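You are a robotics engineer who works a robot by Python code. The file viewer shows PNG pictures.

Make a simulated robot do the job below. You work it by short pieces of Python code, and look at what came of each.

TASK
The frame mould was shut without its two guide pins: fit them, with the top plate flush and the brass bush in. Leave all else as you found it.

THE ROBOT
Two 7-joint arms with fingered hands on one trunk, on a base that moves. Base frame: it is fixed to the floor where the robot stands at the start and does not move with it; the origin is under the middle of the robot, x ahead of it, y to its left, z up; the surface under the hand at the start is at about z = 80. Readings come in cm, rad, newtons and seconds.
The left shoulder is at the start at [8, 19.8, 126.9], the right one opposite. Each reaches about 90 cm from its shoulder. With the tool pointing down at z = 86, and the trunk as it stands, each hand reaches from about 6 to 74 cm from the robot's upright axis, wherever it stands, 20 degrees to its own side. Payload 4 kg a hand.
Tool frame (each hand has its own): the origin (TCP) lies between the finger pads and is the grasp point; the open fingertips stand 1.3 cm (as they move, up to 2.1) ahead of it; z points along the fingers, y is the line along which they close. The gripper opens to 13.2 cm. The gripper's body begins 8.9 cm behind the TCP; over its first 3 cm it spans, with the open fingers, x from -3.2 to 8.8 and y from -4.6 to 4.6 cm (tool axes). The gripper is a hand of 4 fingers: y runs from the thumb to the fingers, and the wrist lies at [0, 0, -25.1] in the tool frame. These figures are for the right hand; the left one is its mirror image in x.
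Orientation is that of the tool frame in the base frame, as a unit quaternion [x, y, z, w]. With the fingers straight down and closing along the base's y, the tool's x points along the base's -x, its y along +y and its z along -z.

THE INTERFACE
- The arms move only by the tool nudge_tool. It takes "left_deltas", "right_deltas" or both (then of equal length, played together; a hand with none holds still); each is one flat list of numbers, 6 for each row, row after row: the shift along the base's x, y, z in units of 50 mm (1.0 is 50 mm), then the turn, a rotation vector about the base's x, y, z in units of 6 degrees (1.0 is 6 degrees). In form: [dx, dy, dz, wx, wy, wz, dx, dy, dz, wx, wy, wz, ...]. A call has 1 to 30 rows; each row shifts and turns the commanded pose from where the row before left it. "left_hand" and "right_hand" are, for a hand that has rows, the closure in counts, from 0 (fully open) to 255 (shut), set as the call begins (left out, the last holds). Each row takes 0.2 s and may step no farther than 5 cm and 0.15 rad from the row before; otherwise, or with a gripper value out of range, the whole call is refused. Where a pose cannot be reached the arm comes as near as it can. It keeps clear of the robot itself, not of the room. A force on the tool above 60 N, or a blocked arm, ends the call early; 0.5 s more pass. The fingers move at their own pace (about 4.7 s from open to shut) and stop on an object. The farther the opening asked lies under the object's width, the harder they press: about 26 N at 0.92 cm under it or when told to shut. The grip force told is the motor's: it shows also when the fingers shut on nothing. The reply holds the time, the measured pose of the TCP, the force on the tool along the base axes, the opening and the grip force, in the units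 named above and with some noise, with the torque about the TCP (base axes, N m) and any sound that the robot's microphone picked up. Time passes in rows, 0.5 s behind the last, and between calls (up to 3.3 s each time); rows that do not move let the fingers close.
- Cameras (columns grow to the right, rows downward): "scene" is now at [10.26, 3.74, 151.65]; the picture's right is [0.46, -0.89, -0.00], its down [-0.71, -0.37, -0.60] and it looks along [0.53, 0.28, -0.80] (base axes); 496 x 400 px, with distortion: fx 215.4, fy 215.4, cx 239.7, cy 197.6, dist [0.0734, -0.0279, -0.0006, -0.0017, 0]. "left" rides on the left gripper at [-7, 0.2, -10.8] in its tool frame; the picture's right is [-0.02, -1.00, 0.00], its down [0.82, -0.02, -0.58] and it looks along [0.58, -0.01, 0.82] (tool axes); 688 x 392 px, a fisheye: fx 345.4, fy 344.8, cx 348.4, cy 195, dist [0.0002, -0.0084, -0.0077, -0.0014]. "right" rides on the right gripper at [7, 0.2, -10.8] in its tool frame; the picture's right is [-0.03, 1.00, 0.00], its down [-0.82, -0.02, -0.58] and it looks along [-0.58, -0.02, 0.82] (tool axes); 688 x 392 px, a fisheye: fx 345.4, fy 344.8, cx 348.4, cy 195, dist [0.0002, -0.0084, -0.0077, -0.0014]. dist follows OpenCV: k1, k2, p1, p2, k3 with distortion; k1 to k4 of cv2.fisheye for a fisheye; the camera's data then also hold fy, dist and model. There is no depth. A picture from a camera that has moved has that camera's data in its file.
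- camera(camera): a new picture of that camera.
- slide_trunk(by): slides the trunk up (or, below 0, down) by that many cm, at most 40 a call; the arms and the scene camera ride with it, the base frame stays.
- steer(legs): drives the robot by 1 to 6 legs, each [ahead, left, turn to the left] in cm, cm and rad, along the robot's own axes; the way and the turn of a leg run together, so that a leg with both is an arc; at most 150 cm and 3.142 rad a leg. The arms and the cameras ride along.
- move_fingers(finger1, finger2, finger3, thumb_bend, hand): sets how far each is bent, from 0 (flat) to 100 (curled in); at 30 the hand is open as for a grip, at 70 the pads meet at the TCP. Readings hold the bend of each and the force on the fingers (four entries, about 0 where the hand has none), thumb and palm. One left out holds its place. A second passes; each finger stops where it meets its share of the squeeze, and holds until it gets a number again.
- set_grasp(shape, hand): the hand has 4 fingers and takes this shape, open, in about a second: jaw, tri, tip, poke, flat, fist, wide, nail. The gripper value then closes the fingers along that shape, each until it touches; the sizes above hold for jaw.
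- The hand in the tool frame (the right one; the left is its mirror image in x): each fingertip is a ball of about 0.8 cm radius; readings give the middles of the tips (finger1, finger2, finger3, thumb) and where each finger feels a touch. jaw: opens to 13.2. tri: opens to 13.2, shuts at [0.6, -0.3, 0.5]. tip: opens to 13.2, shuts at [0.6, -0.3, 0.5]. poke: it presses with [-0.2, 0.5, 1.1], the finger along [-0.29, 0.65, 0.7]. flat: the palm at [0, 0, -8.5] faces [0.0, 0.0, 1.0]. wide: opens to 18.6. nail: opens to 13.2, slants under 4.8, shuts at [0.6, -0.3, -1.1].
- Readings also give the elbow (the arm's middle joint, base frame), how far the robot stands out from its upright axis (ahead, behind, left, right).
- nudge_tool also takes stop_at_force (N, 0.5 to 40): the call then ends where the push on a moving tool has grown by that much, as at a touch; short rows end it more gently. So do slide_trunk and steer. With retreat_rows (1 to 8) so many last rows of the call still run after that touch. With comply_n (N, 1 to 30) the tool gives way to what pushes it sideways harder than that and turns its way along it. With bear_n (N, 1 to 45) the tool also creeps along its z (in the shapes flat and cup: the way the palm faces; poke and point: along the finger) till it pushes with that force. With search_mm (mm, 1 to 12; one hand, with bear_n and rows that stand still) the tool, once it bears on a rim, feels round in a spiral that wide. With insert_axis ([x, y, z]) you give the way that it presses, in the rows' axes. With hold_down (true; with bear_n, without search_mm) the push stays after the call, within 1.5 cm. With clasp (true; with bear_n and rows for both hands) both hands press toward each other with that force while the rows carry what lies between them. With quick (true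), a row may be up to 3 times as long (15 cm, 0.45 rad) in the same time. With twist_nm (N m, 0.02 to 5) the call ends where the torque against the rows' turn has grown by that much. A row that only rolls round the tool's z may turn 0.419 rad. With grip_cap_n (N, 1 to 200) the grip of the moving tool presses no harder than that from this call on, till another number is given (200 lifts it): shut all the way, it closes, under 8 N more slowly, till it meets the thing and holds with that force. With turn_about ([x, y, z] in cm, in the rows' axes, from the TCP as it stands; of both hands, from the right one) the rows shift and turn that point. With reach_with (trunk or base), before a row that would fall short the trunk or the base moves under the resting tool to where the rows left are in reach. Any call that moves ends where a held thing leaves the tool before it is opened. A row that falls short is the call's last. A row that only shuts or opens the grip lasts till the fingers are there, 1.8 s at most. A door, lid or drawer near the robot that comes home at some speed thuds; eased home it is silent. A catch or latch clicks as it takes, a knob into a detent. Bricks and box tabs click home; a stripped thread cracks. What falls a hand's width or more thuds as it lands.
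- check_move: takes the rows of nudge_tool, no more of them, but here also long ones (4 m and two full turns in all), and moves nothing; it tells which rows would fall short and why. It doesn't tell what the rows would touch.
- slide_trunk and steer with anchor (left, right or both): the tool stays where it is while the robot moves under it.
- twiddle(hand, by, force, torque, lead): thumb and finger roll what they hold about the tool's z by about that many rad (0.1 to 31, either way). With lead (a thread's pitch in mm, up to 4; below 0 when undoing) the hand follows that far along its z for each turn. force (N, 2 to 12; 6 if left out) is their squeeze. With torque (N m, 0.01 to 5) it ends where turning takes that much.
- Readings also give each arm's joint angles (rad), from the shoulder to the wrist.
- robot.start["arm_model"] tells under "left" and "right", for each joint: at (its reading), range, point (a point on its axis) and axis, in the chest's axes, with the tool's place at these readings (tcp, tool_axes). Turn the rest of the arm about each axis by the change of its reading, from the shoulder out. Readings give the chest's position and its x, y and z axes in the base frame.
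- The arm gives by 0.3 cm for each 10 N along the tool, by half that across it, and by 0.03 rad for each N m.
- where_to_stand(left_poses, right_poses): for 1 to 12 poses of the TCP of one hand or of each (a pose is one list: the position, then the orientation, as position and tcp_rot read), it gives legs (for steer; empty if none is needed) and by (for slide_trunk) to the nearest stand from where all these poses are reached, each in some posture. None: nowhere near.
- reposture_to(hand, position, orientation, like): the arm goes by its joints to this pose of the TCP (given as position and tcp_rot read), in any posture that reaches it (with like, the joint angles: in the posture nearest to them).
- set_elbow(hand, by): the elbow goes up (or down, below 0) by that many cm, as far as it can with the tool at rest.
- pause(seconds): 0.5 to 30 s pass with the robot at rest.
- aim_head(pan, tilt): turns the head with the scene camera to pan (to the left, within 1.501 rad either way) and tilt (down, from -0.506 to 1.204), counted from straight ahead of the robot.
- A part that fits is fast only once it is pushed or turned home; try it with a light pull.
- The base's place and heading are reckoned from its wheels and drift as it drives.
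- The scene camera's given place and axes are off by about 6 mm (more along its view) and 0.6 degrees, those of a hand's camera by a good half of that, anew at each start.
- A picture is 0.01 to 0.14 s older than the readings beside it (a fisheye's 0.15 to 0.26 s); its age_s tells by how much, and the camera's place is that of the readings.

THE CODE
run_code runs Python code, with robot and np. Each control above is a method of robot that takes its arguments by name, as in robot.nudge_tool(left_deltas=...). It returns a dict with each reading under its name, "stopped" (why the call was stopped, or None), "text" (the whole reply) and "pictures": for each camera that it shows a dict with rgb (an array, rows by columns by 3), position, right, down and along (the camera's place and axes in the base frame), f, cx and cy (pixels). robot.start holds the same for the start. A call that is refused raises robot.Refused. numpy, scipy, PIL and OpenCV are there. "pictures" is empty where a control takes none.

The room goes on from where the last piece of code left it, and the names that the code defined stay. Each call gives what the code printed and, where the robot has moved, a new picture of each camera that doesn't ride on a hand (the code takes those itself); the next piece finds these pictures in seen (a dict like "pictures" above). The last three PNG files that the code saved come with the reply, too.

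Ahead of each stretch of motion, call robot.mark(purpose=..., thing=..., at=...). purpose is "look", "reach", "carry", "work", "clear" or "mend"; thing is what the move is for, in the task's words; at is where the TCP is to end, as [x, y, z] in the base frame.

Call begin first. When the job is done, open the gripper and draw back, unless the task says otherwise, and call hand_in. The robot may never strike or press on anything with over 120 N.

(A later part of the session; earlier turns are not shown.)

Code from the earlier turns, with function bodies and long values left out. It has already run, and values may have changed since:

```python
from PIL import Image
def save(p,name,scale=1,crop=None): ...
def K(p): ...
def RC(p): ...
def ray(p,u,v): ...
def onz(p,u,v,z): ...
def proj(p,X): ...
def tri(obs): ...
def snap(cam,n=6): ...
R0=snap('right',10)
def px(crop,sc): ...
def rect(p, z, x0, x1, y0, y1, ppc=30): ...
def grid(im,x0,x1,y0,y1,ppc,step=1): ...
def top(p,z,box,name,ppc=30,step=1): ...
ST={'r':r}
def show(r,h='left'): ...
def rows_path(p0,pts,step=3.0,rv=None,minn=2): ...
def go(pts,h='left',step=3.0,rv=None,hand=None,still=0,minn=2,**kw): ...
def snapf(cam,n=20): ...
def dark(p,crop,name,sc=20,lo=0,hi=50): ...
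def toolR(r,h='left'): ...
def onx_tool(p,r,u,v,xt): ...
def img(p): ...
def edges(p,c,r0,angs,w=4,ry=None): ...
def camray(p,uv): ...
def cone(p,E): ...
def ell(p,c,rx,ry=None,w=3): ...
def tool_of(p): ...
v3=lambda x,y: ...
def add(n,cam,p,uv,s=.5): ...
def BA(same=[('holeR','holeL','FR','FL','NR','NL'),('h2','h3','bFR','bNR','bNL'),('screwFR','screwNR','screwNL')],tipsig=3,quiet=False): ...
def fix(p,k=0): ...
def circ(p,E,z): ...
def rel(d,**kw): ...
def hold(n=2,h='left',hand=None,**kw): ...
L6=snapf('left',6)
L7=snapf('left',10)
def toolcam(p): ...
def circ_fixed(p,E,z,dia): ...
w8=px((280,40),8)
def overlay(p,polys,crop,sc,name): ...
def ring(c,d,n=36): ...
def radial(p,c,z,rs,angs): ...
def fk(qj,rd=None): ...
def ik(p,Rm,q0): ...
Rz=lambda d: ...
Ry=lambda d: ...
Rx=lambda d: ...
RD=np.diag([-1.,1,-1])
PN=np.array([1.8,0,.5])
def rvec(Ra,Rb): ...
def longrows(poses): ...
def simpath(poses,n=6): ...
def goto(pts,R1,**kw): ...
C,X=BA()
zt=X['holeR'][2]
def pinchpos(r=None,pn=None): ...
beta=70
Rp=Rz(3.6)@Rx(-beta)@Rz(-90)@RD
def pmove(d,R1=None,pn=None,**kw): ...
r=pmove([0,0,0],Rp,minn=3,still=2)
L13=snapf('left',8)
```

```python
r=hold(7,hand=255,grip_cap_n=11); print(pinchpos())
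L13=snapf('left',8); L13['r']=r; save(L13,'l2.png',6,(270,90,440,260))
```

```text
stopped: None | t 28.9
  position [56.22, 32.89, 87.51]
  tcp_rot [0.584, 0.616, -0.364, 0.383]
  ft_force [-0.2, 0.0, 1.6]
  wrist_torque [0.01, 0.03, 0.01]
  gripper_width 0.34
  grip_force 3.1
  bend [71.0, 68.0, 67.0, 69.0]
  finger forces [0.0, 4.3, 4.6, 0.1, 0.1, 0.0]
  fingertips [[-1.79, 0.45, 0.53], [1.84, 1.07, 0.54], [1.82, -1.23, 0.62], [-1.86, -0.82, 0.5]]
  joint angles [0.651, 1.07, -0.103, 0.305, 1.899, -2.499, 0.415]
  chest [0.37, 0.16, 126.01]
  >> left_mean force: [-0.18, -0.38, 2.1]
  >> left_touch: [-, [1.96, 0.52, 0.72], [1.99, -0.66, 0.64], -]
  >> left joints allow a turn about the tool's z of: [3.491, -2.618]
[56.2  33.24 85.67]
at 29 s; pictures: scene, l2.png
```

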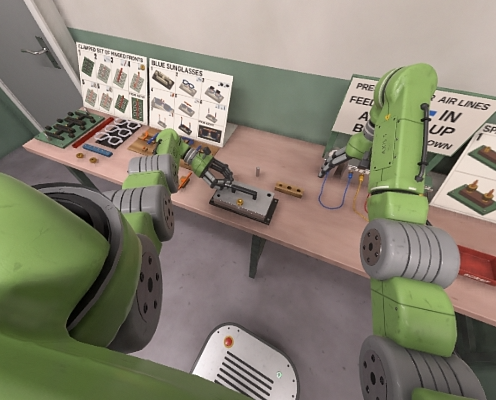

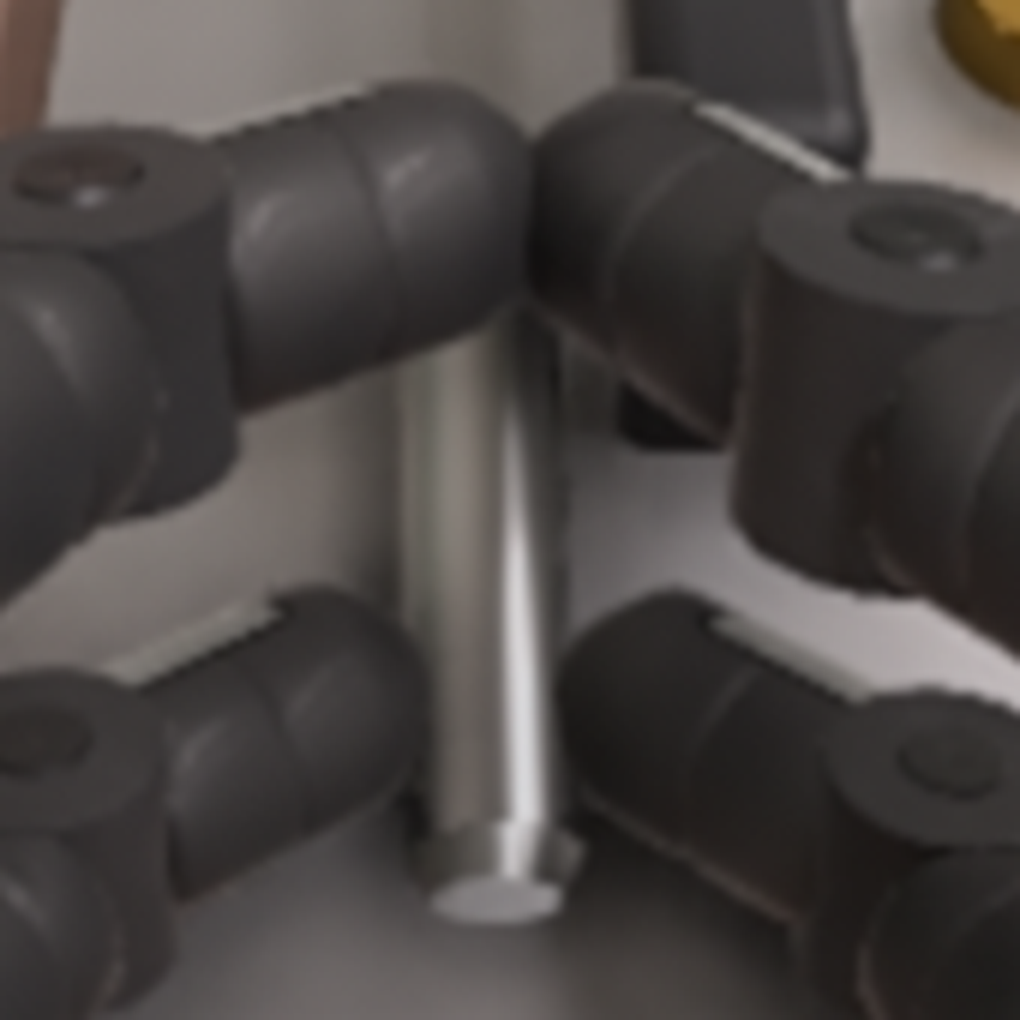

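```python
r=robot.move_fingers(finger1=60,thumb_bend=60,hand='left'); show(r)
L14=snapf('left',8); L14['r']=r; save(L14,'l2.png',6,(270,90,440,260))
```

```text
stopped: None | t 29.9
  position [56.22, 32.88, 87.5]
  tcp_rot [0.584, 0.616, -0.364, 0.383]
  ft_force [-0.2, 0.7, 1.2]
  wrist_torque [0.01, 0.03, 0.04]
  gripper_width 2.22
  grip_force 4.3
  bend [68.0, 68.0, 67.0, 60.0]
  finger forces [0.0, 4.0, 4.6, 0.0, 0.0, 0.0]
  fingertips [[-1.85, 1.26, 0.32], [1.84, 1.07, 0.54], [1.82, -1.23, 0.62], [-1.74, -2.37, 0.52]]
  joint angles [0.651, 1.07, -0.103, 0.305, 1.899, -2.499, 0.415]
  chest [0.37, 0.16, 126.01]
  >> left_mean force: [-0.01, 0.22, 2.19]
  >> left_touch: [-, [1.95, 0.52, 0.72], [2.07, -0.69, 0.7], -]
at 30 s; pictures: scene, l2.png
```

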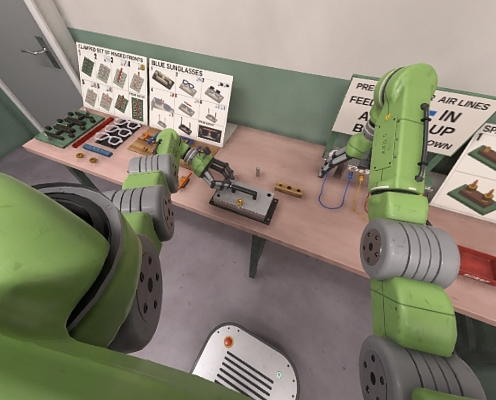

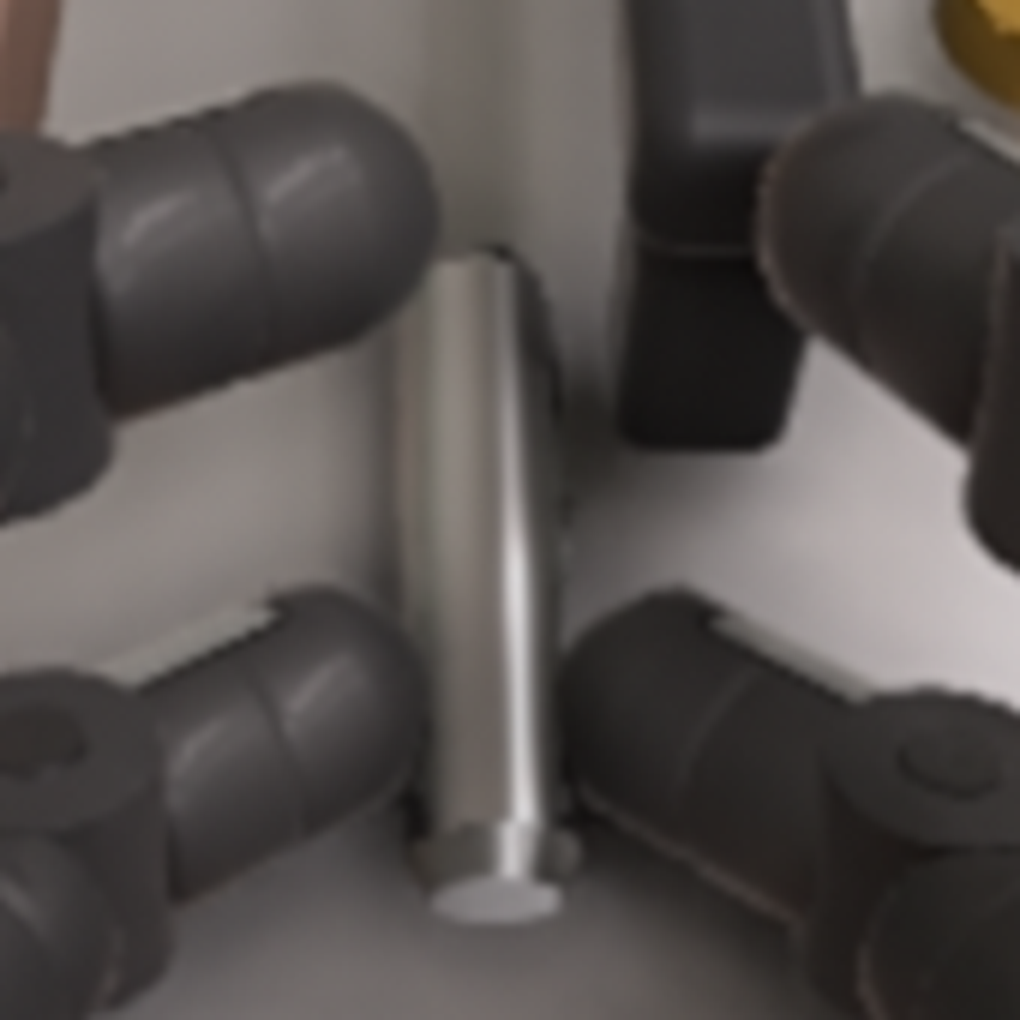

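```python
r=rel([0,0,0.8],minn=3,still=2)
L15=snapf('left',8); L15['r']=r; save(L15,'l2.png',6,(270,90,440,260))
R15=snapf('right',6); save(R15,'r.png',8,(600,0,688,110))
```

```text
stopped: None | t 31.4
  position [56.22, 32.94, 88.45]
  tcp_rot [0.584, 0.616, -0.364, 0.383]
  ft_force [-0.1, 0.3, 1.0]
  wrist_torque [0.0, 0.0, 0.01]
  gripper_width 3.25
  grip_force 1.7
  bend [61.0, 71.0, 71.0, 60.0]
  finger forces [0.1, 1.5, 1.8, 0.1, 0.0, 0.0]
  fingertips [[-1.75, 2.36, 0.46], [1.83, 0.69, 0.36], [1.88, -0.79, 0.36], [-1.74, -2.37, 0.52]]
  joint angles [0.651, 0.958, 0.058, 0.314, 1.979, -2.578, 0.527]
  chest [0.37, 0.15, 125.98]
  >> left_mean force: [-0.22, -0.07, 1.36]
  >> left_touch: [-, [2.26, 0.31, 0.92], [2.22, -0.36, 0.84], -]
  >> left joints allow a turn about the tool's z of: [3.665, -2.793]
at 31 s; pictures: scene, l2.png, r.png
```

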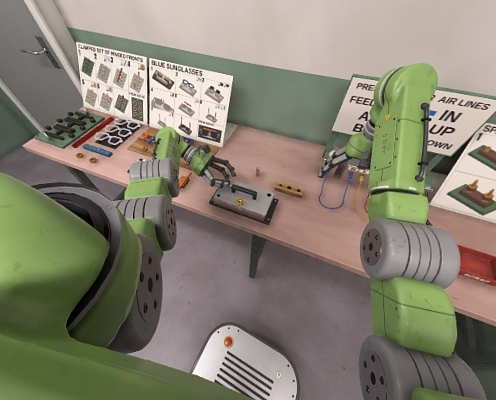

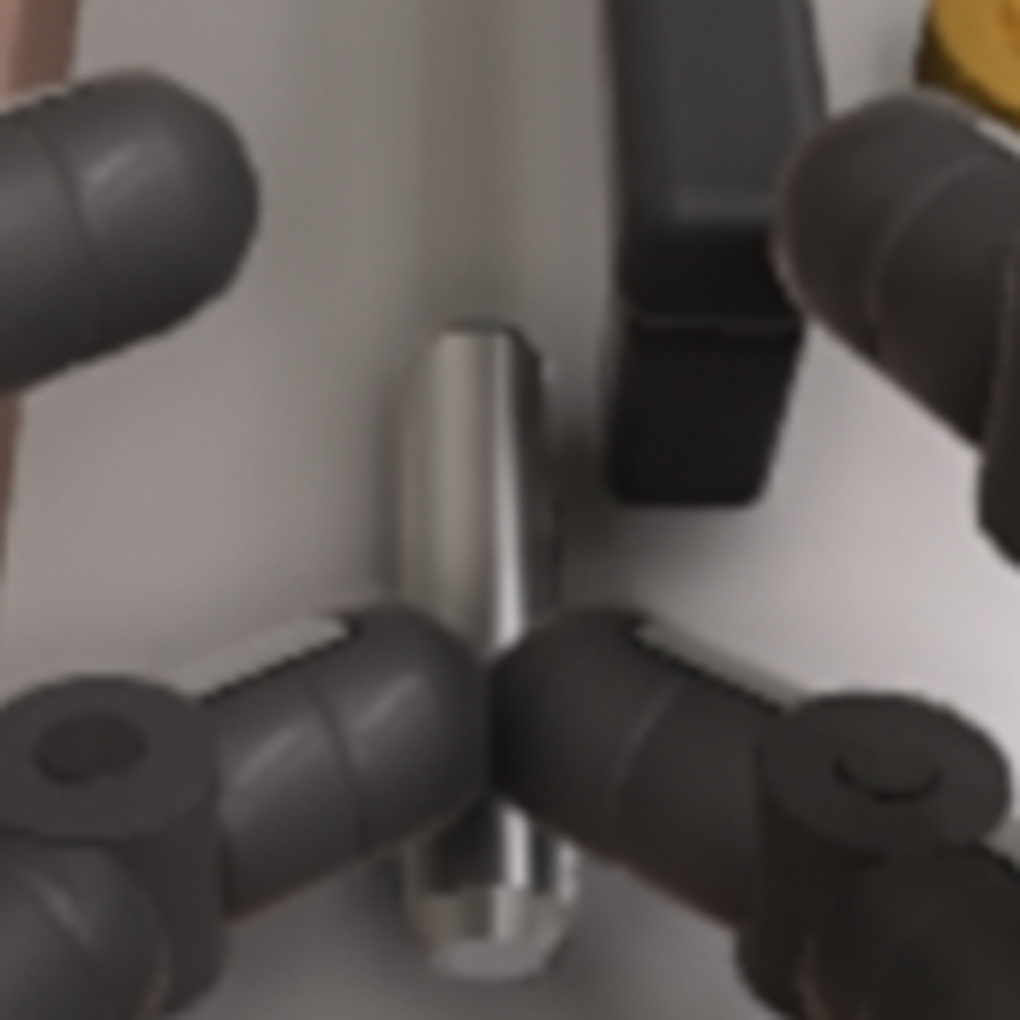

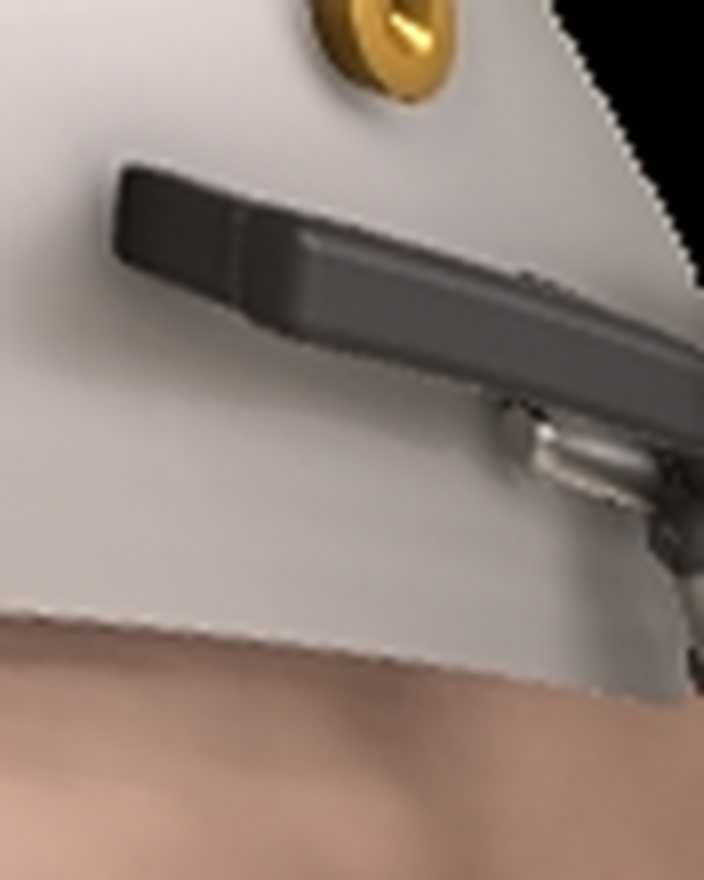

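```python
print(circ(toolcam(L6),ell(L6,w8(572,780),13.5,12,2.5)[1],-.35),circ(toolcam(L7),ell(L7,w8(572,780),13.5,12,2.5)[1],-.35))
Rv=Rz(3.6-90)@RD
robot.mark(purpose='mend',thing='thin guide pin',at=[56.1,33.7,84.8])
r=goto([[56.2,33.2,89.8],[56.1,33.7,90.3]],Rv,hand=150)
r=robot.set_grasp(shape='nail',hand='left'); show(r)
L16=snapf('left',6); L16['r']=r; save(L16,'l.png',1.5)
```

```text
(array([-1.72,  0.06]), np.float64(0.8592467245975333)) (array([-1.7 ,  0.08]), np.float64(0.8796354723212707))
stopped: None | t 34.3
  position [56.0, 33.65, 90.56]
  tcp_rot [0.683, 0.73, 0.003, 0.003]
  ft_force [-0.1, 0.2, -0.2]
  wrist_torque [-0.04, -0.01, 0.0]
  gripper_width 5.37
  grip_force 0.1
  bend [53.0, 54.0, 54.0, 54.0]
  finger forces [0.0, 0.1, 0.0, 0.1, 0.0, 0.0]
  fingertips [[-1.76, 3.49, 0.51], [1.83, 3.53, 0.55], [1.74, -3.48, 0.39], [-1.82, -3.49, 0.47]]
  joint angles [0.281, 0.239, 0.833, 0.963, 1.182, -2.737, 0.965]
  chest [0.38, 0.22, 126.46]
  >> left joints allow a turn about the tool's z of: [4.014, -2.443]
stopped: None | t 35.2
  position [56.04, 33.69, 90.54]
  tcp_rot [0.683, 0.73, 0.003, 0.003]
  ft_force [0.2, 0.2, 0.3]
  wrist_torque [0.0, 0.01, -0.01]
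  gripper_width 12.47
  grip_force 0.1
  bend [30.0, 30.0, 30.0, 33.0]
  finger forces [0.0, 0.0, 0.1, 0.1, 0.0, 0.0]
  fingertips [[-1.77, 7.43, 0.57], [1.74, 7.35, 0.6], [1.79, -7.41, 0.56], [-1.81, -7.29, 0.55]]
  joint angles [0.283, 0.243, 0.831, 0.962, 1.182, -2.735, 0.963]
  chest [0.38, 0.23, 126.46]
at 35 s; pictures: scene, l.png
```

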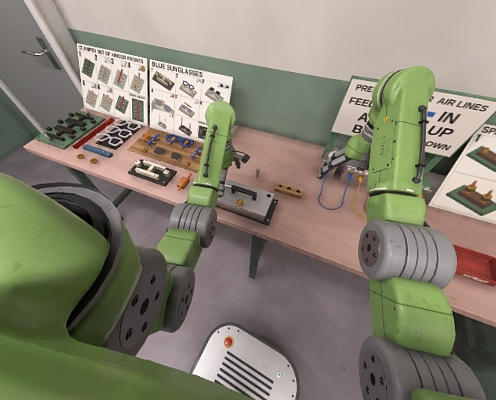

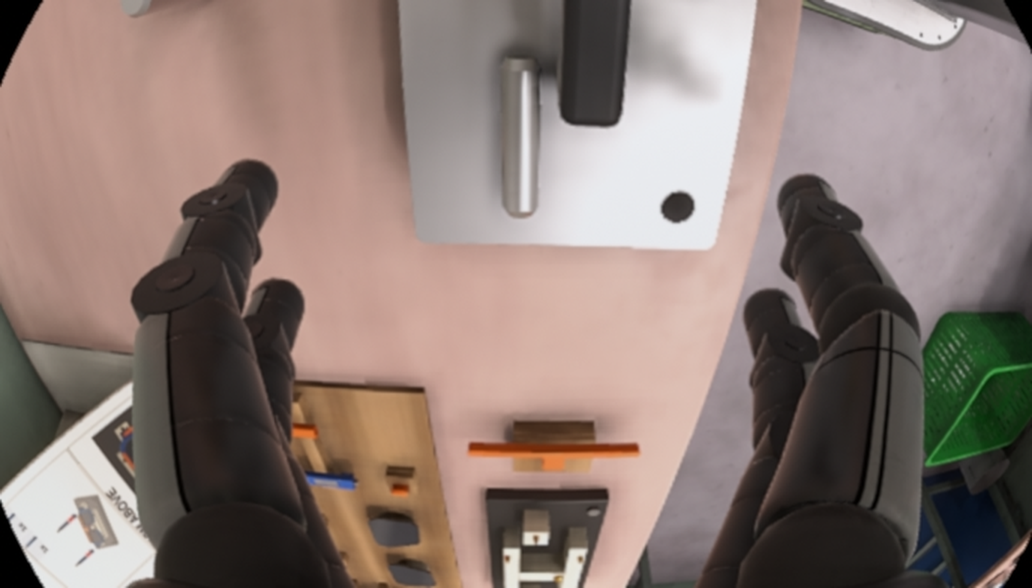

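```python
r=rel([0.05,0,-1.0],minn=14,still=3,hand=205)
L17=snapf('left',10); L17['r']=r; save(L17,'l.png',1.5); save(L17,'l2.png',5,(220,20,490,260))
```

```text
stopped: None | t 41.3
  position [56.13, 33.71, 89.25]
  tcp_rot [0.684, 0.73, 0.002, 0.001]
  ft_force [0.4, 0.2, -0.3]
  wrist_torque [-0.01, 0.02, -0.01]
  gripper_width 2.52
  grip_force 0.1
  bend [68.0, 68.0, 68.0, 52.0]
  finger forces [0.0, 0.0, 0.1, 0.0, 0.0, 0.0]
  fingertips [[-1.75, 2.06, -1.09], [1.79, 1.97, -1.08], [1.81, -2.12, -1.11], [-1.78, -2.13, -1.13]]
  joint angles [0.283, 0.257, 0.773, 0.988, 1.14, -2.688, 0.922]
  chest [0.39, 0.24, 126.46]
  >> left_mean force: [0.02, 0.18, -0.15]
  >> left joints allow a turn about the tool's z of: [4.014, -2.443]
at 41 s; pictures: scene, l.png, l2.png
```

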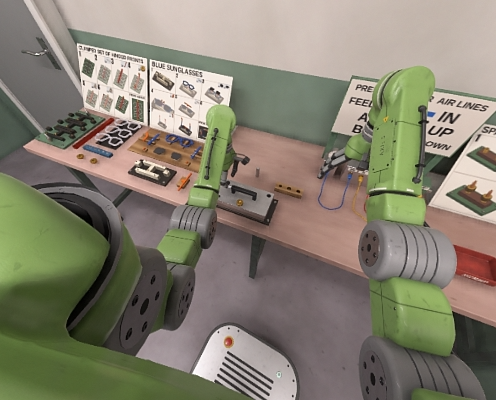

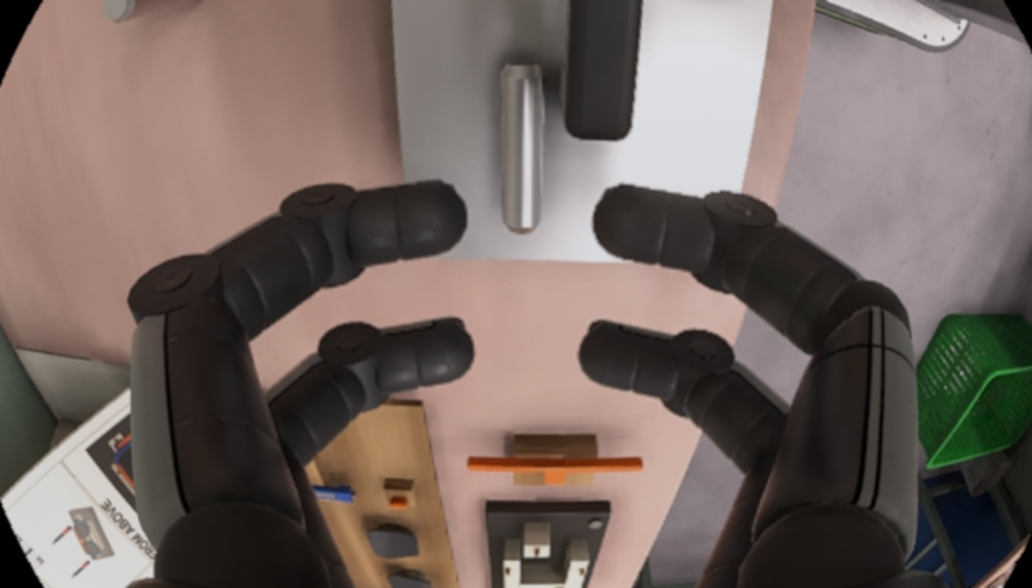

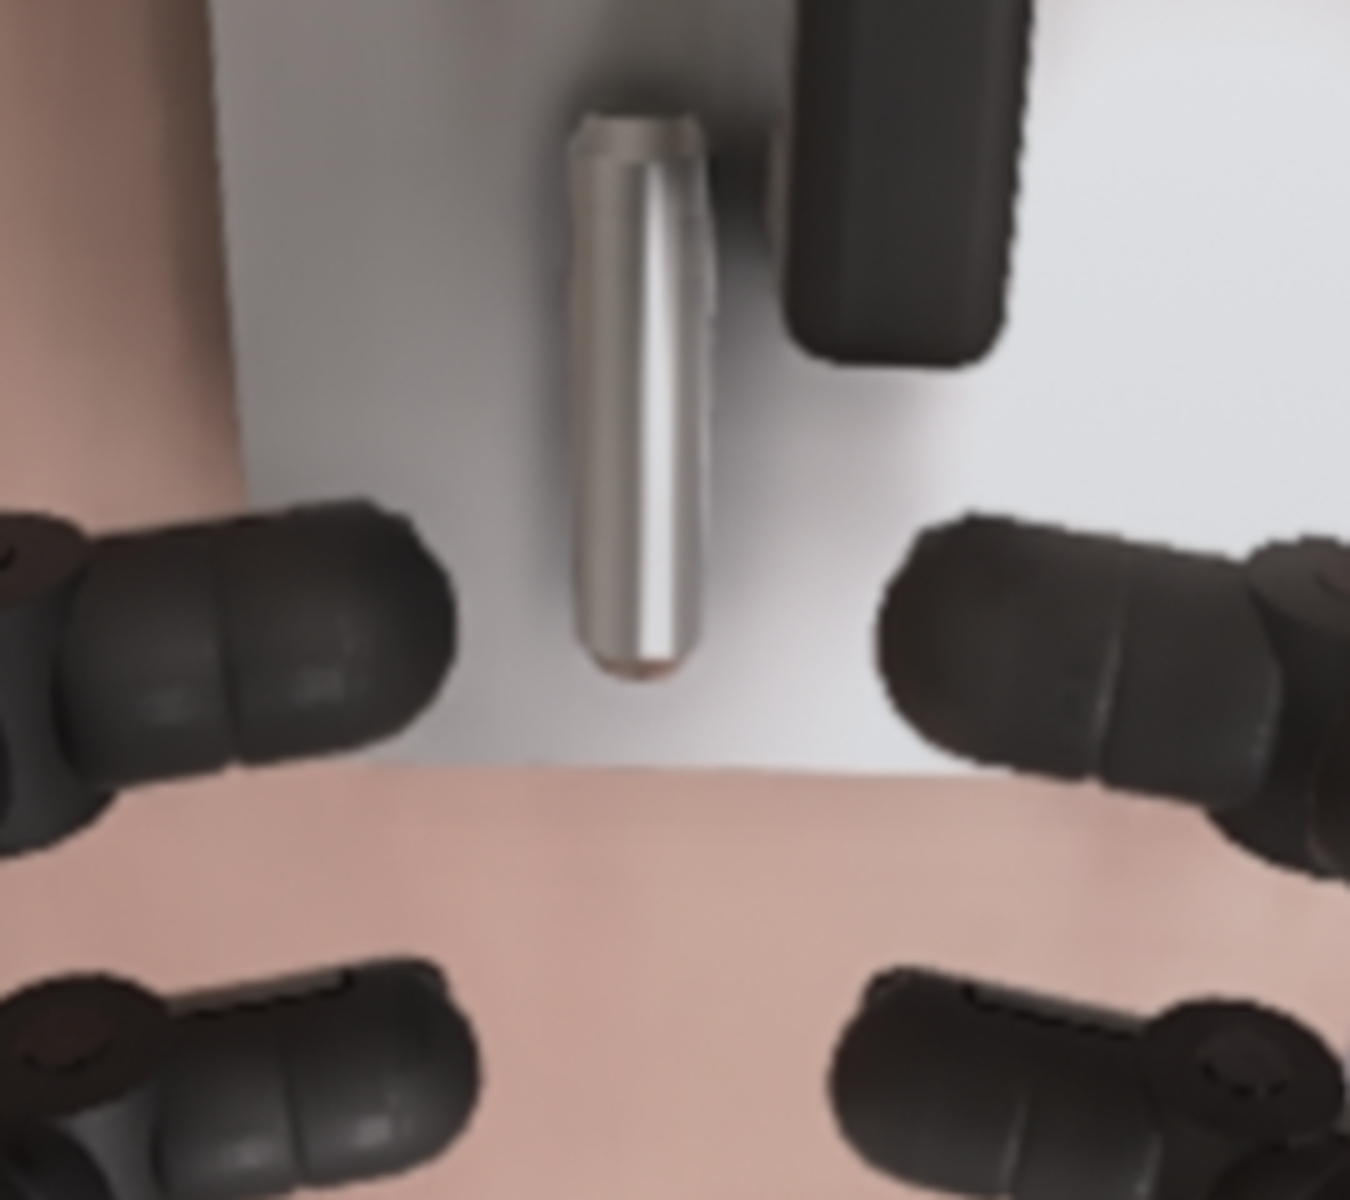

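```python
w5=px((220,20),5); q=fix(L17); t,Rt=tool_of(L17); print(t)
e1=onz(q,*w5(637,150),zt+.6); e2=onz(q,*w5(638,622),zt+.6); print(e1,e2,np.degrees(np.arctan2(e1[0]-e2[0],e2[1]-e1[1])))
print('tool',Rt.T@(e1-t),Rt.T@(e2-t))
print('shoulder tops',Rt.T@(onz(q,*w5(640,160),zt+1.2)-t),Rt.T@(onz(q,*w5(640,660),zt+1.2)-t))
for z in (88.1,88.4): h_=onz(q,*w5(890,366),z); print('handle end',h_,Rt.T@(h_-t))
print(robot.check_move(left_deltas=[0.]*6)['text'])
PN=np.array([-1.8,0,-.6])
def Rh(az,dn=0):
    z=np.array([np.cos(np.radians(az))*np.cos(np.radians(dn)),np.sin(np.radians(az))*np.cos(np.radians(dn)),-np.sin(np.radians(dn))]); y=np.cross([0,0,1],z); y/=np.linalg.norm(y); return np.array([np.cross(y,z),y,z]).T
for az in (-30,-45,-60):
    Ri=Rh(az); ti=np.array([50.5,34.15,89])-Ri@PN; print(az,Ri[:,0],np.degrees(np.linalg.norm(rvec(Rv,Ri))))
    poses=[([56.1,33.7,84.7],Rv),([55.5,35,89],Rv),(ti+[0,0,1.5],Ri),(ti-[0,0,3],Ri)]
    print(robot.check_move(left_deltas=longrows(poses))['text']); simpath(poses,4)
```

```text
[56.08 33.75 89.24]
[56.65 29.97 85.54] [56.25 34.4  85.54] 5.207678066672769
tool [-3.81  0.29  3.7 ] [0.64 0.19 3.7 ]
shoulder tops [-3.85  0.26  3.1 ] [0.71 0.17 3.1 ]
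handle end [54.73 30.83 88.1 ] [-2.81 -1.55  1.13]
handle end [54.78 30.74 88.4 ] [-2.91 -1.51  0.83]
every row is in reach
left fingertips at the last pose, as now bent (base frame): [[58.3, 32.1, 90.4], [58.0, 35.6, 90.4], [53.9, 35.4, 90.4], [54.1, 31.8, 90.4]]
-30 [-0.  0. -1.] 102.9031805308938
every row is in reach
left fingertips at the last pose, as now bent (base frame): [[51.1, 36.2, 86.1], [51.0, 36.1, 82.5], [49.0, 32.6, 82.5], [49.0, 32.6, 86.1]]
0.5 [ 0.28  0.28  0.66  1.02  1.06 -2.59  0.84] 0.0 elbow [ 27.73  25.53 103.49] wrist [ 56.06  33.7  112.12]
1.0 [ 0.28  0.3   0.58  1.05  0.99 -2.5   0.77] 0.0 elbow [ 27.43  25.45 102.49] wrist [ 56.1   33.71 109.84]
0.5 [ 0.29  0.28  0.67  1.02  1.06 -2.59  0.82] 0.0 elbow [ 27.56  25.79 103.44] wrist [ 55.8   34.36 111.99]
1.0 [ 0.31  0.26  0.76  0.98  1.13 -2.68  0.88] 0.0 elbow [ 27.68  26.13 104.6 ] wrist [ 55.5   35.01 114.14]
0.5 [ 0.7  -0.04  0.76  1.2   1.61 -2.21  0.78] 0.0 elbow [17.94 28.25 99.35] wrist [ 40.78  47.61 106.24]
1.0 [ 0.9  -0.26  0.54  1.19  2.11 -1.71  0.43] 0.0 elbow [10.5  22.94 95.12] wrist [29.25 46.42 88.69]
0.5 [ 0.9  -0.22  0.5   1.13  2.12 -1.71  0.36] 0.0 elbow [10.82 23.34 94.91] wrist [29.25 46.42 86.44]
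1.0 [ 0.9  -0.17  0.45  1.06  2.13 -1.71  0.29] 0.0 elbow [11.24 23.86 94.73] wrist [29.25 46.42 84.19]
-45 [-0.  0. -1.] 97.17754872840162
every row is in reach
left fingertips at the last pose, as now bent (base frame): [[51.6, 36.0, 86.1], [51.5, 35.9, 82.5], [48.6, 33.0, 82.5], [48.6, 33.0, 86.1]]
0.5 [ 0.28  0.28  0.66  1.02  1.06 -2.59  0.84] 0.0 elbow [ 27.73  25.53 103.49] wrist [ 56.06  33.7  112.12]
1.0 [ 0.28  0.3   0.58  1.05  0.99 -2.5   0.77] 0.0 elbow [ 27.43  25.45 102.49] wrist [ 56.1   33.71 109.84]
0.5 [ 0.29  0.28  0.67  1.02  1.06 -2.59  0.82] 0.0 elbow [ 27.56  25.79 103.44] wrist [ 55.8   34.36 111.99]
1.0 [ 0.31  0.26  0.76  0.98  1.13 -2.68  0.88] 0.0 elbow [ 27.68  26.13 104.6 ] wrist [ 55.5   35.01 114.14]
0.5 [ 0.7   0.06  0.78  1.02  1.72 -2.36  0.8 ] 0.0 elbow [ 20.23  30.05 101.18] wrist [ 43.46  49.47 106.42]
1.0 [ 0.9  -0.04  0.57  0.89  2.26 -2.08  0.55] 0.0 elbow [14.76 28.32 96.98] wrist [33.15 51.5  88.69]
0.5 [ 0.9   0.    0.51  0.83  2.25 -2.07  0.47] 0.0 elbow [15.18 28.85 96.84] wrist [33.15 51.5  86.44]
1.0 [ 0.9   0.06  0.45  0.76  2.24 -2.07  0.39] 0.0 elbow [15.73 29.54 96.78] wrist [33.15 51.5  84.19]
-60 [-0.  0. -1.] 92.98899355737585
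every row is in reach
left fingertips at the last pose, as now bent (base frame): [[52.0, 35.6, 86.1], [51.9, 35.6, 82.5], [48.4, 33.5, 82.5], [48.4, 33.5, 86.1]]
0.5 [ 0.28  0.28  0.66  1.02  1.06 -2.59  0.84] 0.0 elbow [ 27.73  25.53 103.49] wrist [ 56.06  33.7  112.12]
1.0 [ 0.28  0.3   0.58  1.05  0.99 -2.5   0.77] 0.0 elbow [ 27.43  25.45 102.49] wrist [ 56.1   33.71 109.84]
0.5 [ 0.29  0.28  0.67  1.02  1.06 -2.59  0.82] 0.0 elbow [ 27.56  25.79 103.44] wrist [ 55.8   34.36 111.99]
1.0 [ 0.31  0.26  0.76  0.98  1.13 -2.68  0.88] 0.0 elbow [ 27.68  26.13 104.6 ] wrist [ 55.5   35.01 114.14]
0.5 [ 0.68  0.17  0.8   0.82  1.8  -2.51  0.81] 0.0 elbow [ 22.62  31.64 103.37] wrist [ 46.38  50.85 106.54]
1.0 [ 0.87  0.24  0.53  0.52  2.41 -2.44  0.64] 0.0 elbow [ 19.89  33.8  100.58] wrist [38.23 55.4  88.69]
0.5 [ 0.87  0.32  0.42  0.47  2.37 -2.42  0.55] 0.0 elbow [ 20.58  34.61 100.59] wrist [38.23 55.4  86.44]
1.0 [ 0.87  0.44  0.27  0.4   2.32 -2.4   0.43] 0.0 elbow [ 21.54  35.74 100.9 ] wrist [38.23 55.4  84.19]
at 41 s; pictures: scene
```

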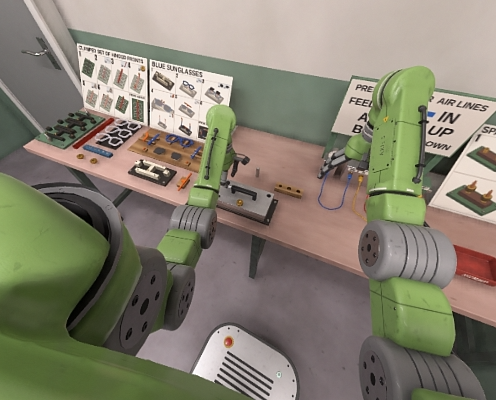

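```python
cc,E=ell(L16,(451.6,137.3),10.5,10.3,2.5); print(circ(fix(L16),E,zt))
R17=snapf('right',10); S17=snapf('scene',10)
A_=Image.fromarray(R0['rgb']).crop((510,0,688,100)).resize((1068,600),Image.LANCZOS); B_=Image.fromarray(R17['rgb']).crop((510,0,688,100)).resize((1068,600),Image.LANCZOS)
Image.fromarray(np.r_[np.array(A_),np.array(B_)]).save('r.png')
for p in (R0,R17):
    h_=ell(p,tuple(proj(fix(p,1),X['holeR'])[0]),6.3,7.8,2.5); s_=ell(p,tuple(proj(fix(p,1),X['screwFR'])[0]),3.7,4.4,2)
    print(onz(fix(p,1),*h_[0],zt),onz(fix(p,1),*h_[0],zt)-onz(fix(p,1),*s_[0],81.66))
TC=toolcam(L17)
for nm,c_,r0,angs,T in [('f1',w5(335,630),24.5,np.arange(-35,70,6),(-1.8,2.06,-1.1)),('th',w5(1000,640),24.5,np.arange(110,215,6),(-1.8,-2.08,-1.1)),('f2',w5(380,1070),20.5,np.arange(-35,70,6),(1.8,2.03,-1.1)),('f3',w5(932,1085),20.5,np.arange(110,215,6),(1.8,-2.1,-1.1))]:
    E=edges(L17,c_,r0,angs,3); ax,an,sd=cone(L17,E); dist=np.linalg.norm(np.array(T)-TC['position']); d=RC(TC)@ax; print(nm,TC['position']+d*(T[2]-TC['position'][2])/d[2],dist*np.sin(an),sd)
```

```text
(array([50.6, 34.2]), np.float64(1.2180489008942144))
[59.47 17.12 84.94] [-0.89  2.78  3.28]
[59.47 16.98 84.94] [-0.88  2.77  3.28]
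f1 [-1.77  2.1  -1.1 ] 0.7748633739996831 0.16076136123911908
th [-1.78 -2.07 -1.1 ] 0.7782427752451887 0.1387025009869693
f2 [ 1.95  2.08 -1.1 ] 0.7689941107285236 0.13684528309978056
f3 [ 1.96 -2.07 -1.1 ] 0.7628729101777205 0.13616298276807637
at 41 s; pictures: r.png
```

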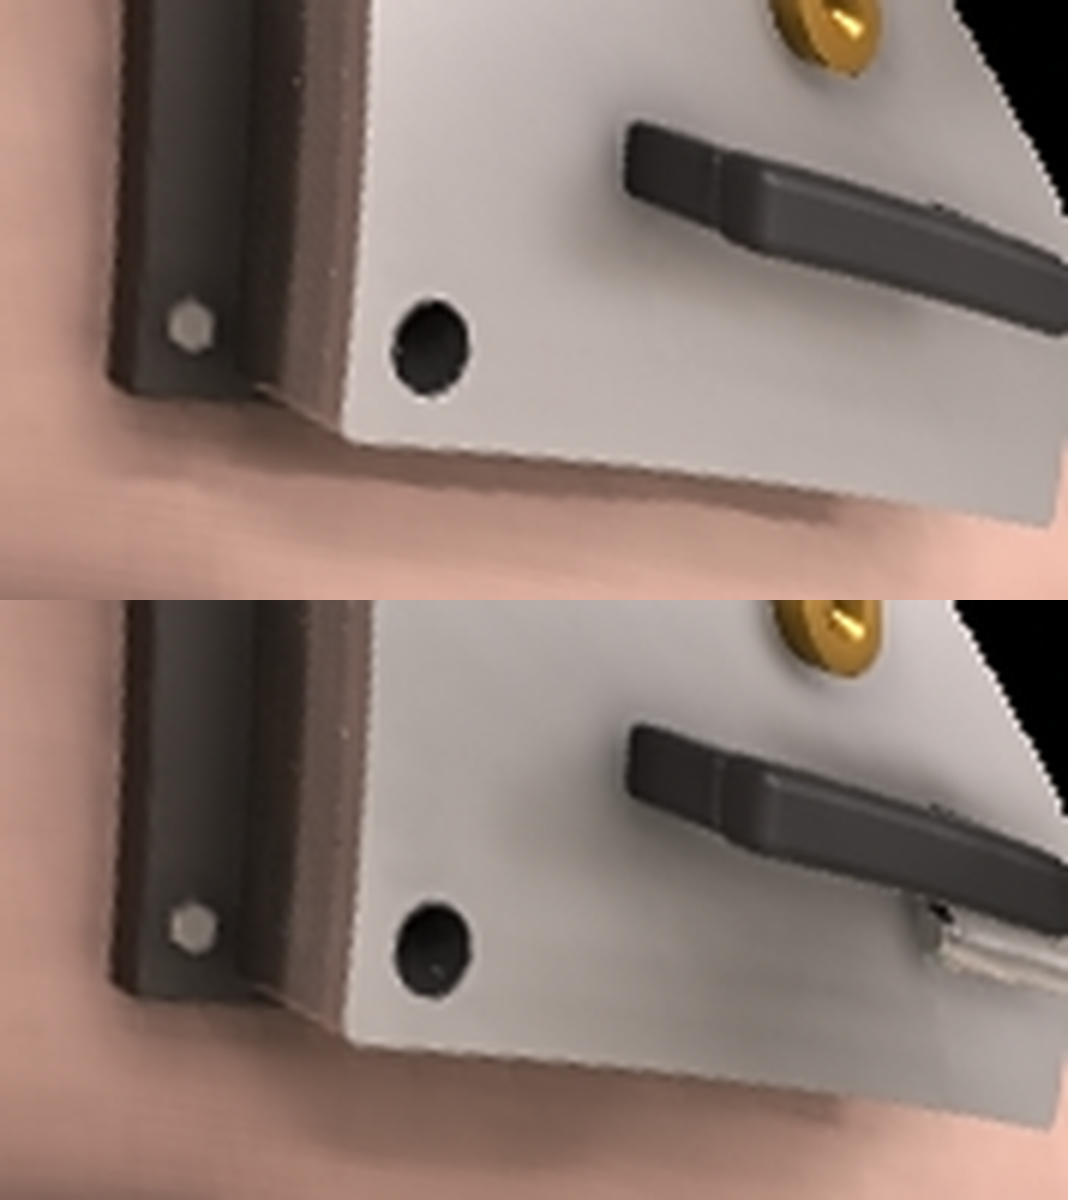

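```python
Rv=Rz(5-90)@RD
p0=np.array(r['left_position'])
r=goto([p0+[0.23,0.25,-0.6],p0+[0.23,0.25,-4.85]],Rv,step=1.0,stop_at_force=3,still=2)
L18=snapf('left',8); L18['r']=r; save(L18,'l2.png',5,(220,20,490,260))
```

```text
stopped: stopped in row 9 (left hand): the force on the tool changed by as much as was asked; the commanded pose now lies on the row's line, as far along as the tool got | t 44.1
  position [56.31, 33.95, 84.56]
  tcp_rot [0.676, 0.737, 0.0, 0.001]
  ft_force [-0.6, -0.5, 0.5]
  wrist_torque [0.01, 0.04, -0.01]
  gripper_width 2.58
  grip_force 0.1
  bend [68.0, 67.0, 68.0, 52.0]
  finger forces [0.0, 0.0, 0.4, 0.1, 0.2, 0.0]
  fingertips [[-1.75, 2.06, -1.09], [1.84, 2.14, -1.15], [1.81, -2.12, -1.11], [-1.78, -2.13, -1.13]]
  joint angles [0.288, 0.276, 0.623, 1.014, 0.956, -2.461, 0.75]
  chest [0.31, 0.15, 126.78]
  >> left_mean force: [0.51, -0.15, 1.47]
  >> left_touch: [-, -, [1.93, -1.71, -0.28], -]
  >> left joints allow a turn about the tool's z of: [3.84, -2.443]
  >> stopped in row 9 (left hand): the force on the tool changed by as much as was asked; the commanded pose now lies on the row's line, as far along as the tool got
at 44 s; pictures: scene, l2.png
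```

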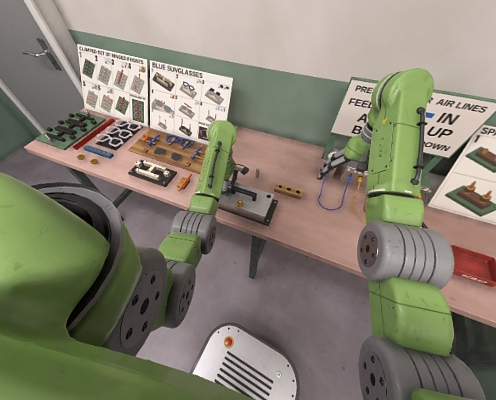

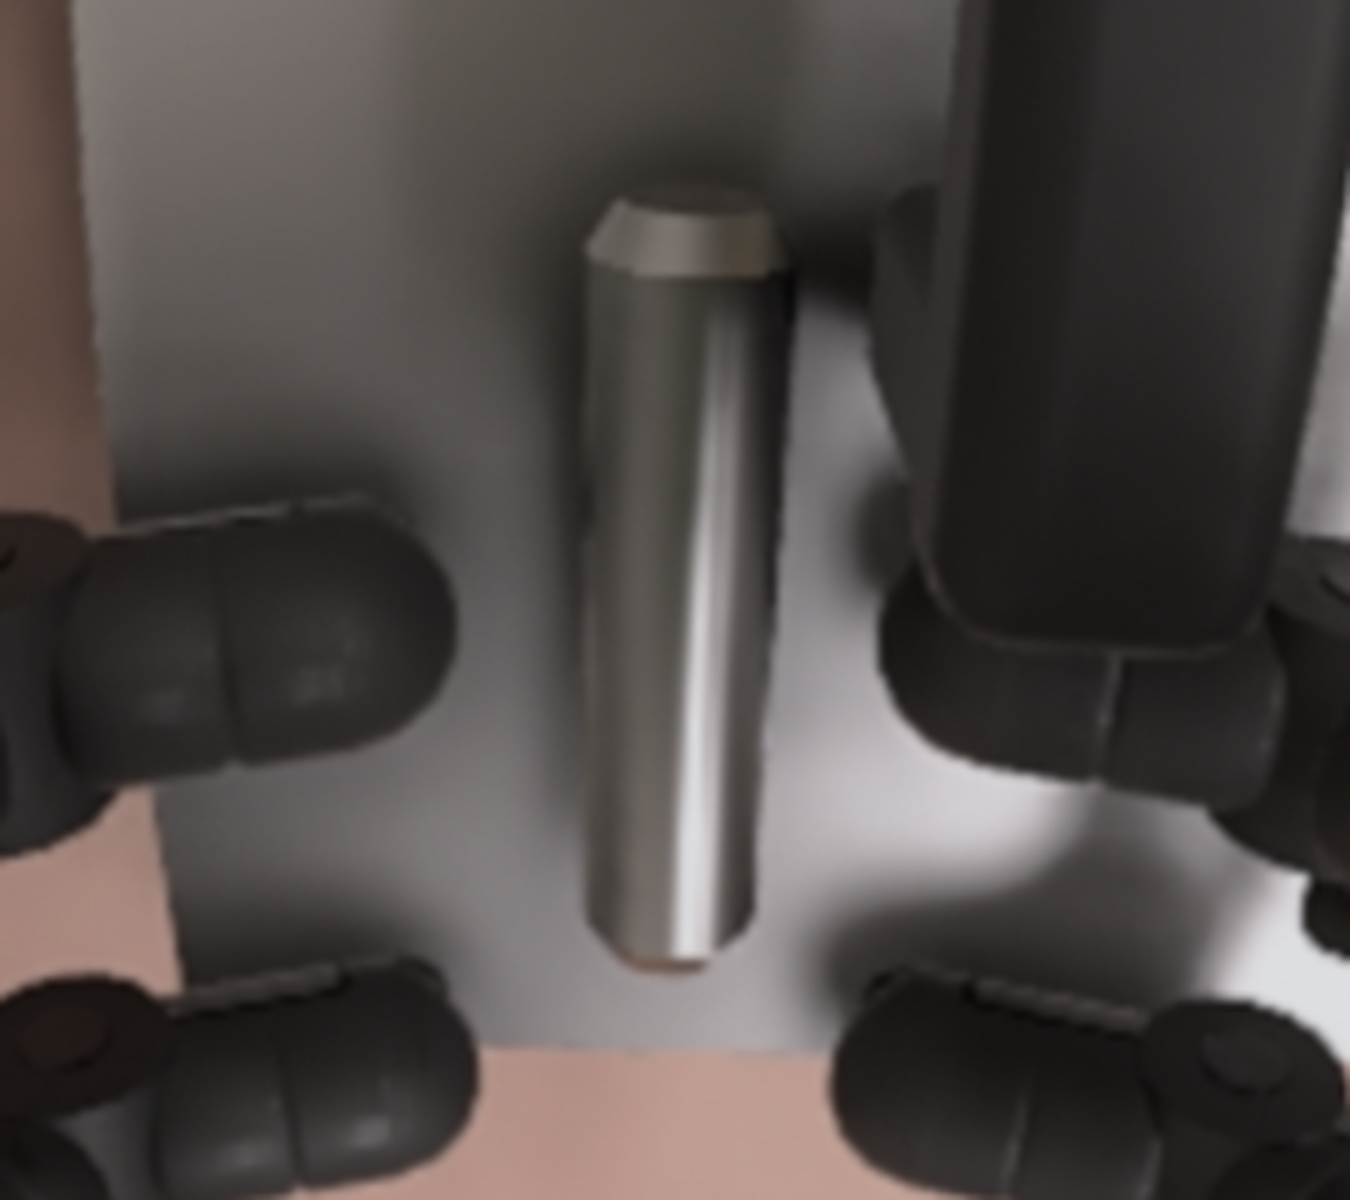

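```python
r=hold(8,hand=255,grip_cap_n=12,bear_n=3)
L19=snapf('left',8); L19['r']=r; save(L19,'l2.png',5,(220,20,490,260))
```

```text
stopped: None | t 47.5
  position [56.18, 33.97, 84.53]
  tcp_rot [0.676, 0.737, 0.0, 0.001]
  ft_force [-2.0, -0.9, 3.0]
  wrist_torque [-0.04, 0.01, -0.03]
  gripper_width 0.47
  grip_force 11.9
  bend [74.0, 76.0, 76.0, 57.0]
  finger forces [10.2, 0.0, 0.1, 0.1, 12.2, 0.1]
  fingertips [[-1.89, 0.98, -1.2], [1.8, 0.61, -1.22], [1.81, -0.53, -1.21], [-1.81, -1.19, -1.05]]
  joint angles [0.29, 0.279, 0.618, 1.011, 0.955, -2.454, 0.745]
  chest [0.26, 0.12, 126.78]
  >> left_mean force: [-1.01, -0.8, 3.0]
  >> left_touch: [[-1.9, 0.42, -1.1], -, -, [-1.83, -0.75, -0.87]]
  >> left joints allow a turn about the tool's z of: [3.84, -2.443]
at 48 s; pictures: scene, l2.png
```

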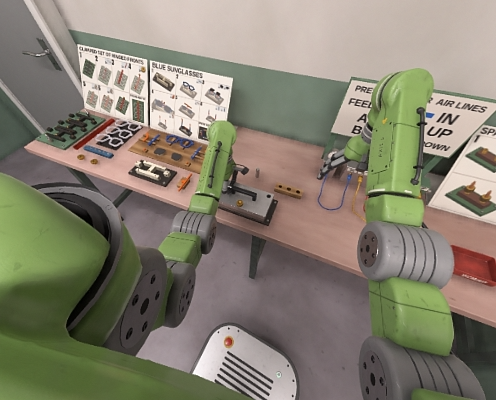

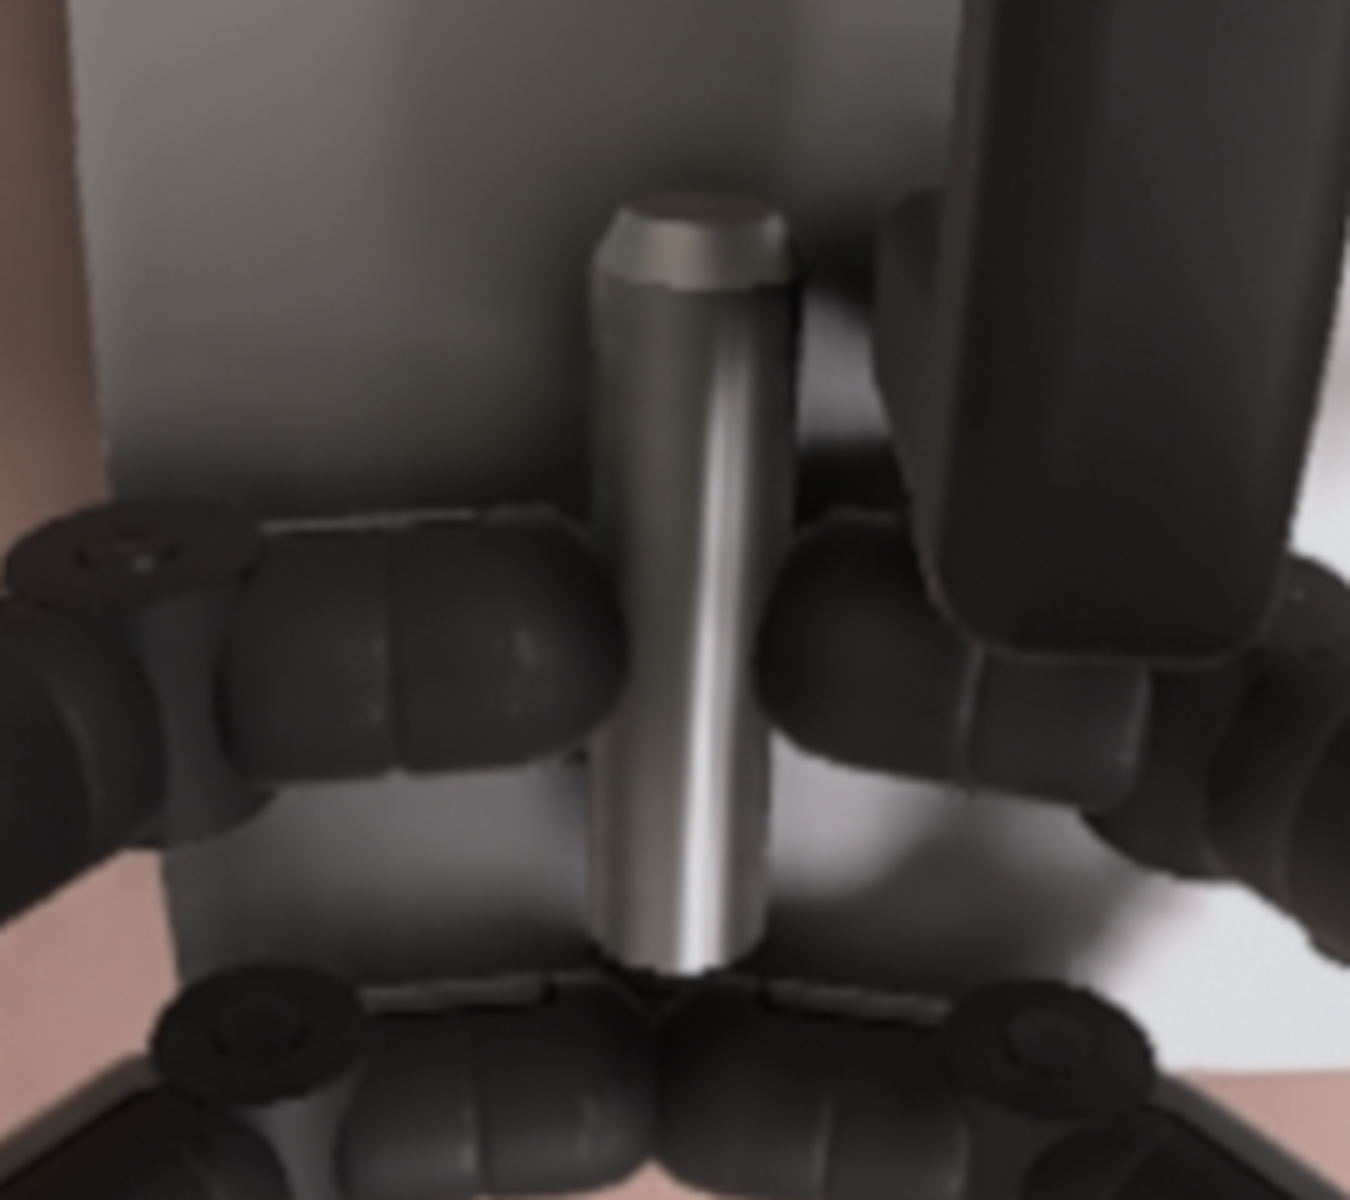

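```python
r=rel([0,0,0.7],minn=2,still=2)
L20=snapf('left',8); L20['r']=r; save(L20,'l2.png',5,(220,20,490,260))
```

```text
stopped: None | t 48.4
  position [56.24, 33.92, 85.12]
  tcp_rot [0.676, 0.737, 0.0, 0.001]
  ft_force [0.4, -0.4, -1.0]
  wrist_torque [0.06, -0.01, 0.01]
  gripper_width 0.32
  grip_force 11.5
  bend [74.0, 76.0, 76.0, 58.0]
  finger forces [9.6, 0.0, 0.0, 0.0, 9.0, 0.0]
  fingertips [[-1.79, 1.01, -1.1], [1.8, 0.61, -1.22], [1.81, -0.53, -1.21], [-1.81, -1.19, -1.05]]
  joint angles [0.286, 0.272, 0.642, 1.007, 0.97, -2.478, 0.766]
  chest [0.3, 0.14, 126.78]
  >> left_mean force: [-0.57, 0.09, -0.02]
  >> left_touch: [[-1.84, 0.45, -1.02], -, -, [-1.72, -0.74, -0.9]]
  >> left joints allow a turn about the tool's z of: [3.84, -2.443]
at 48 s; pictures: scene, l2.png
```

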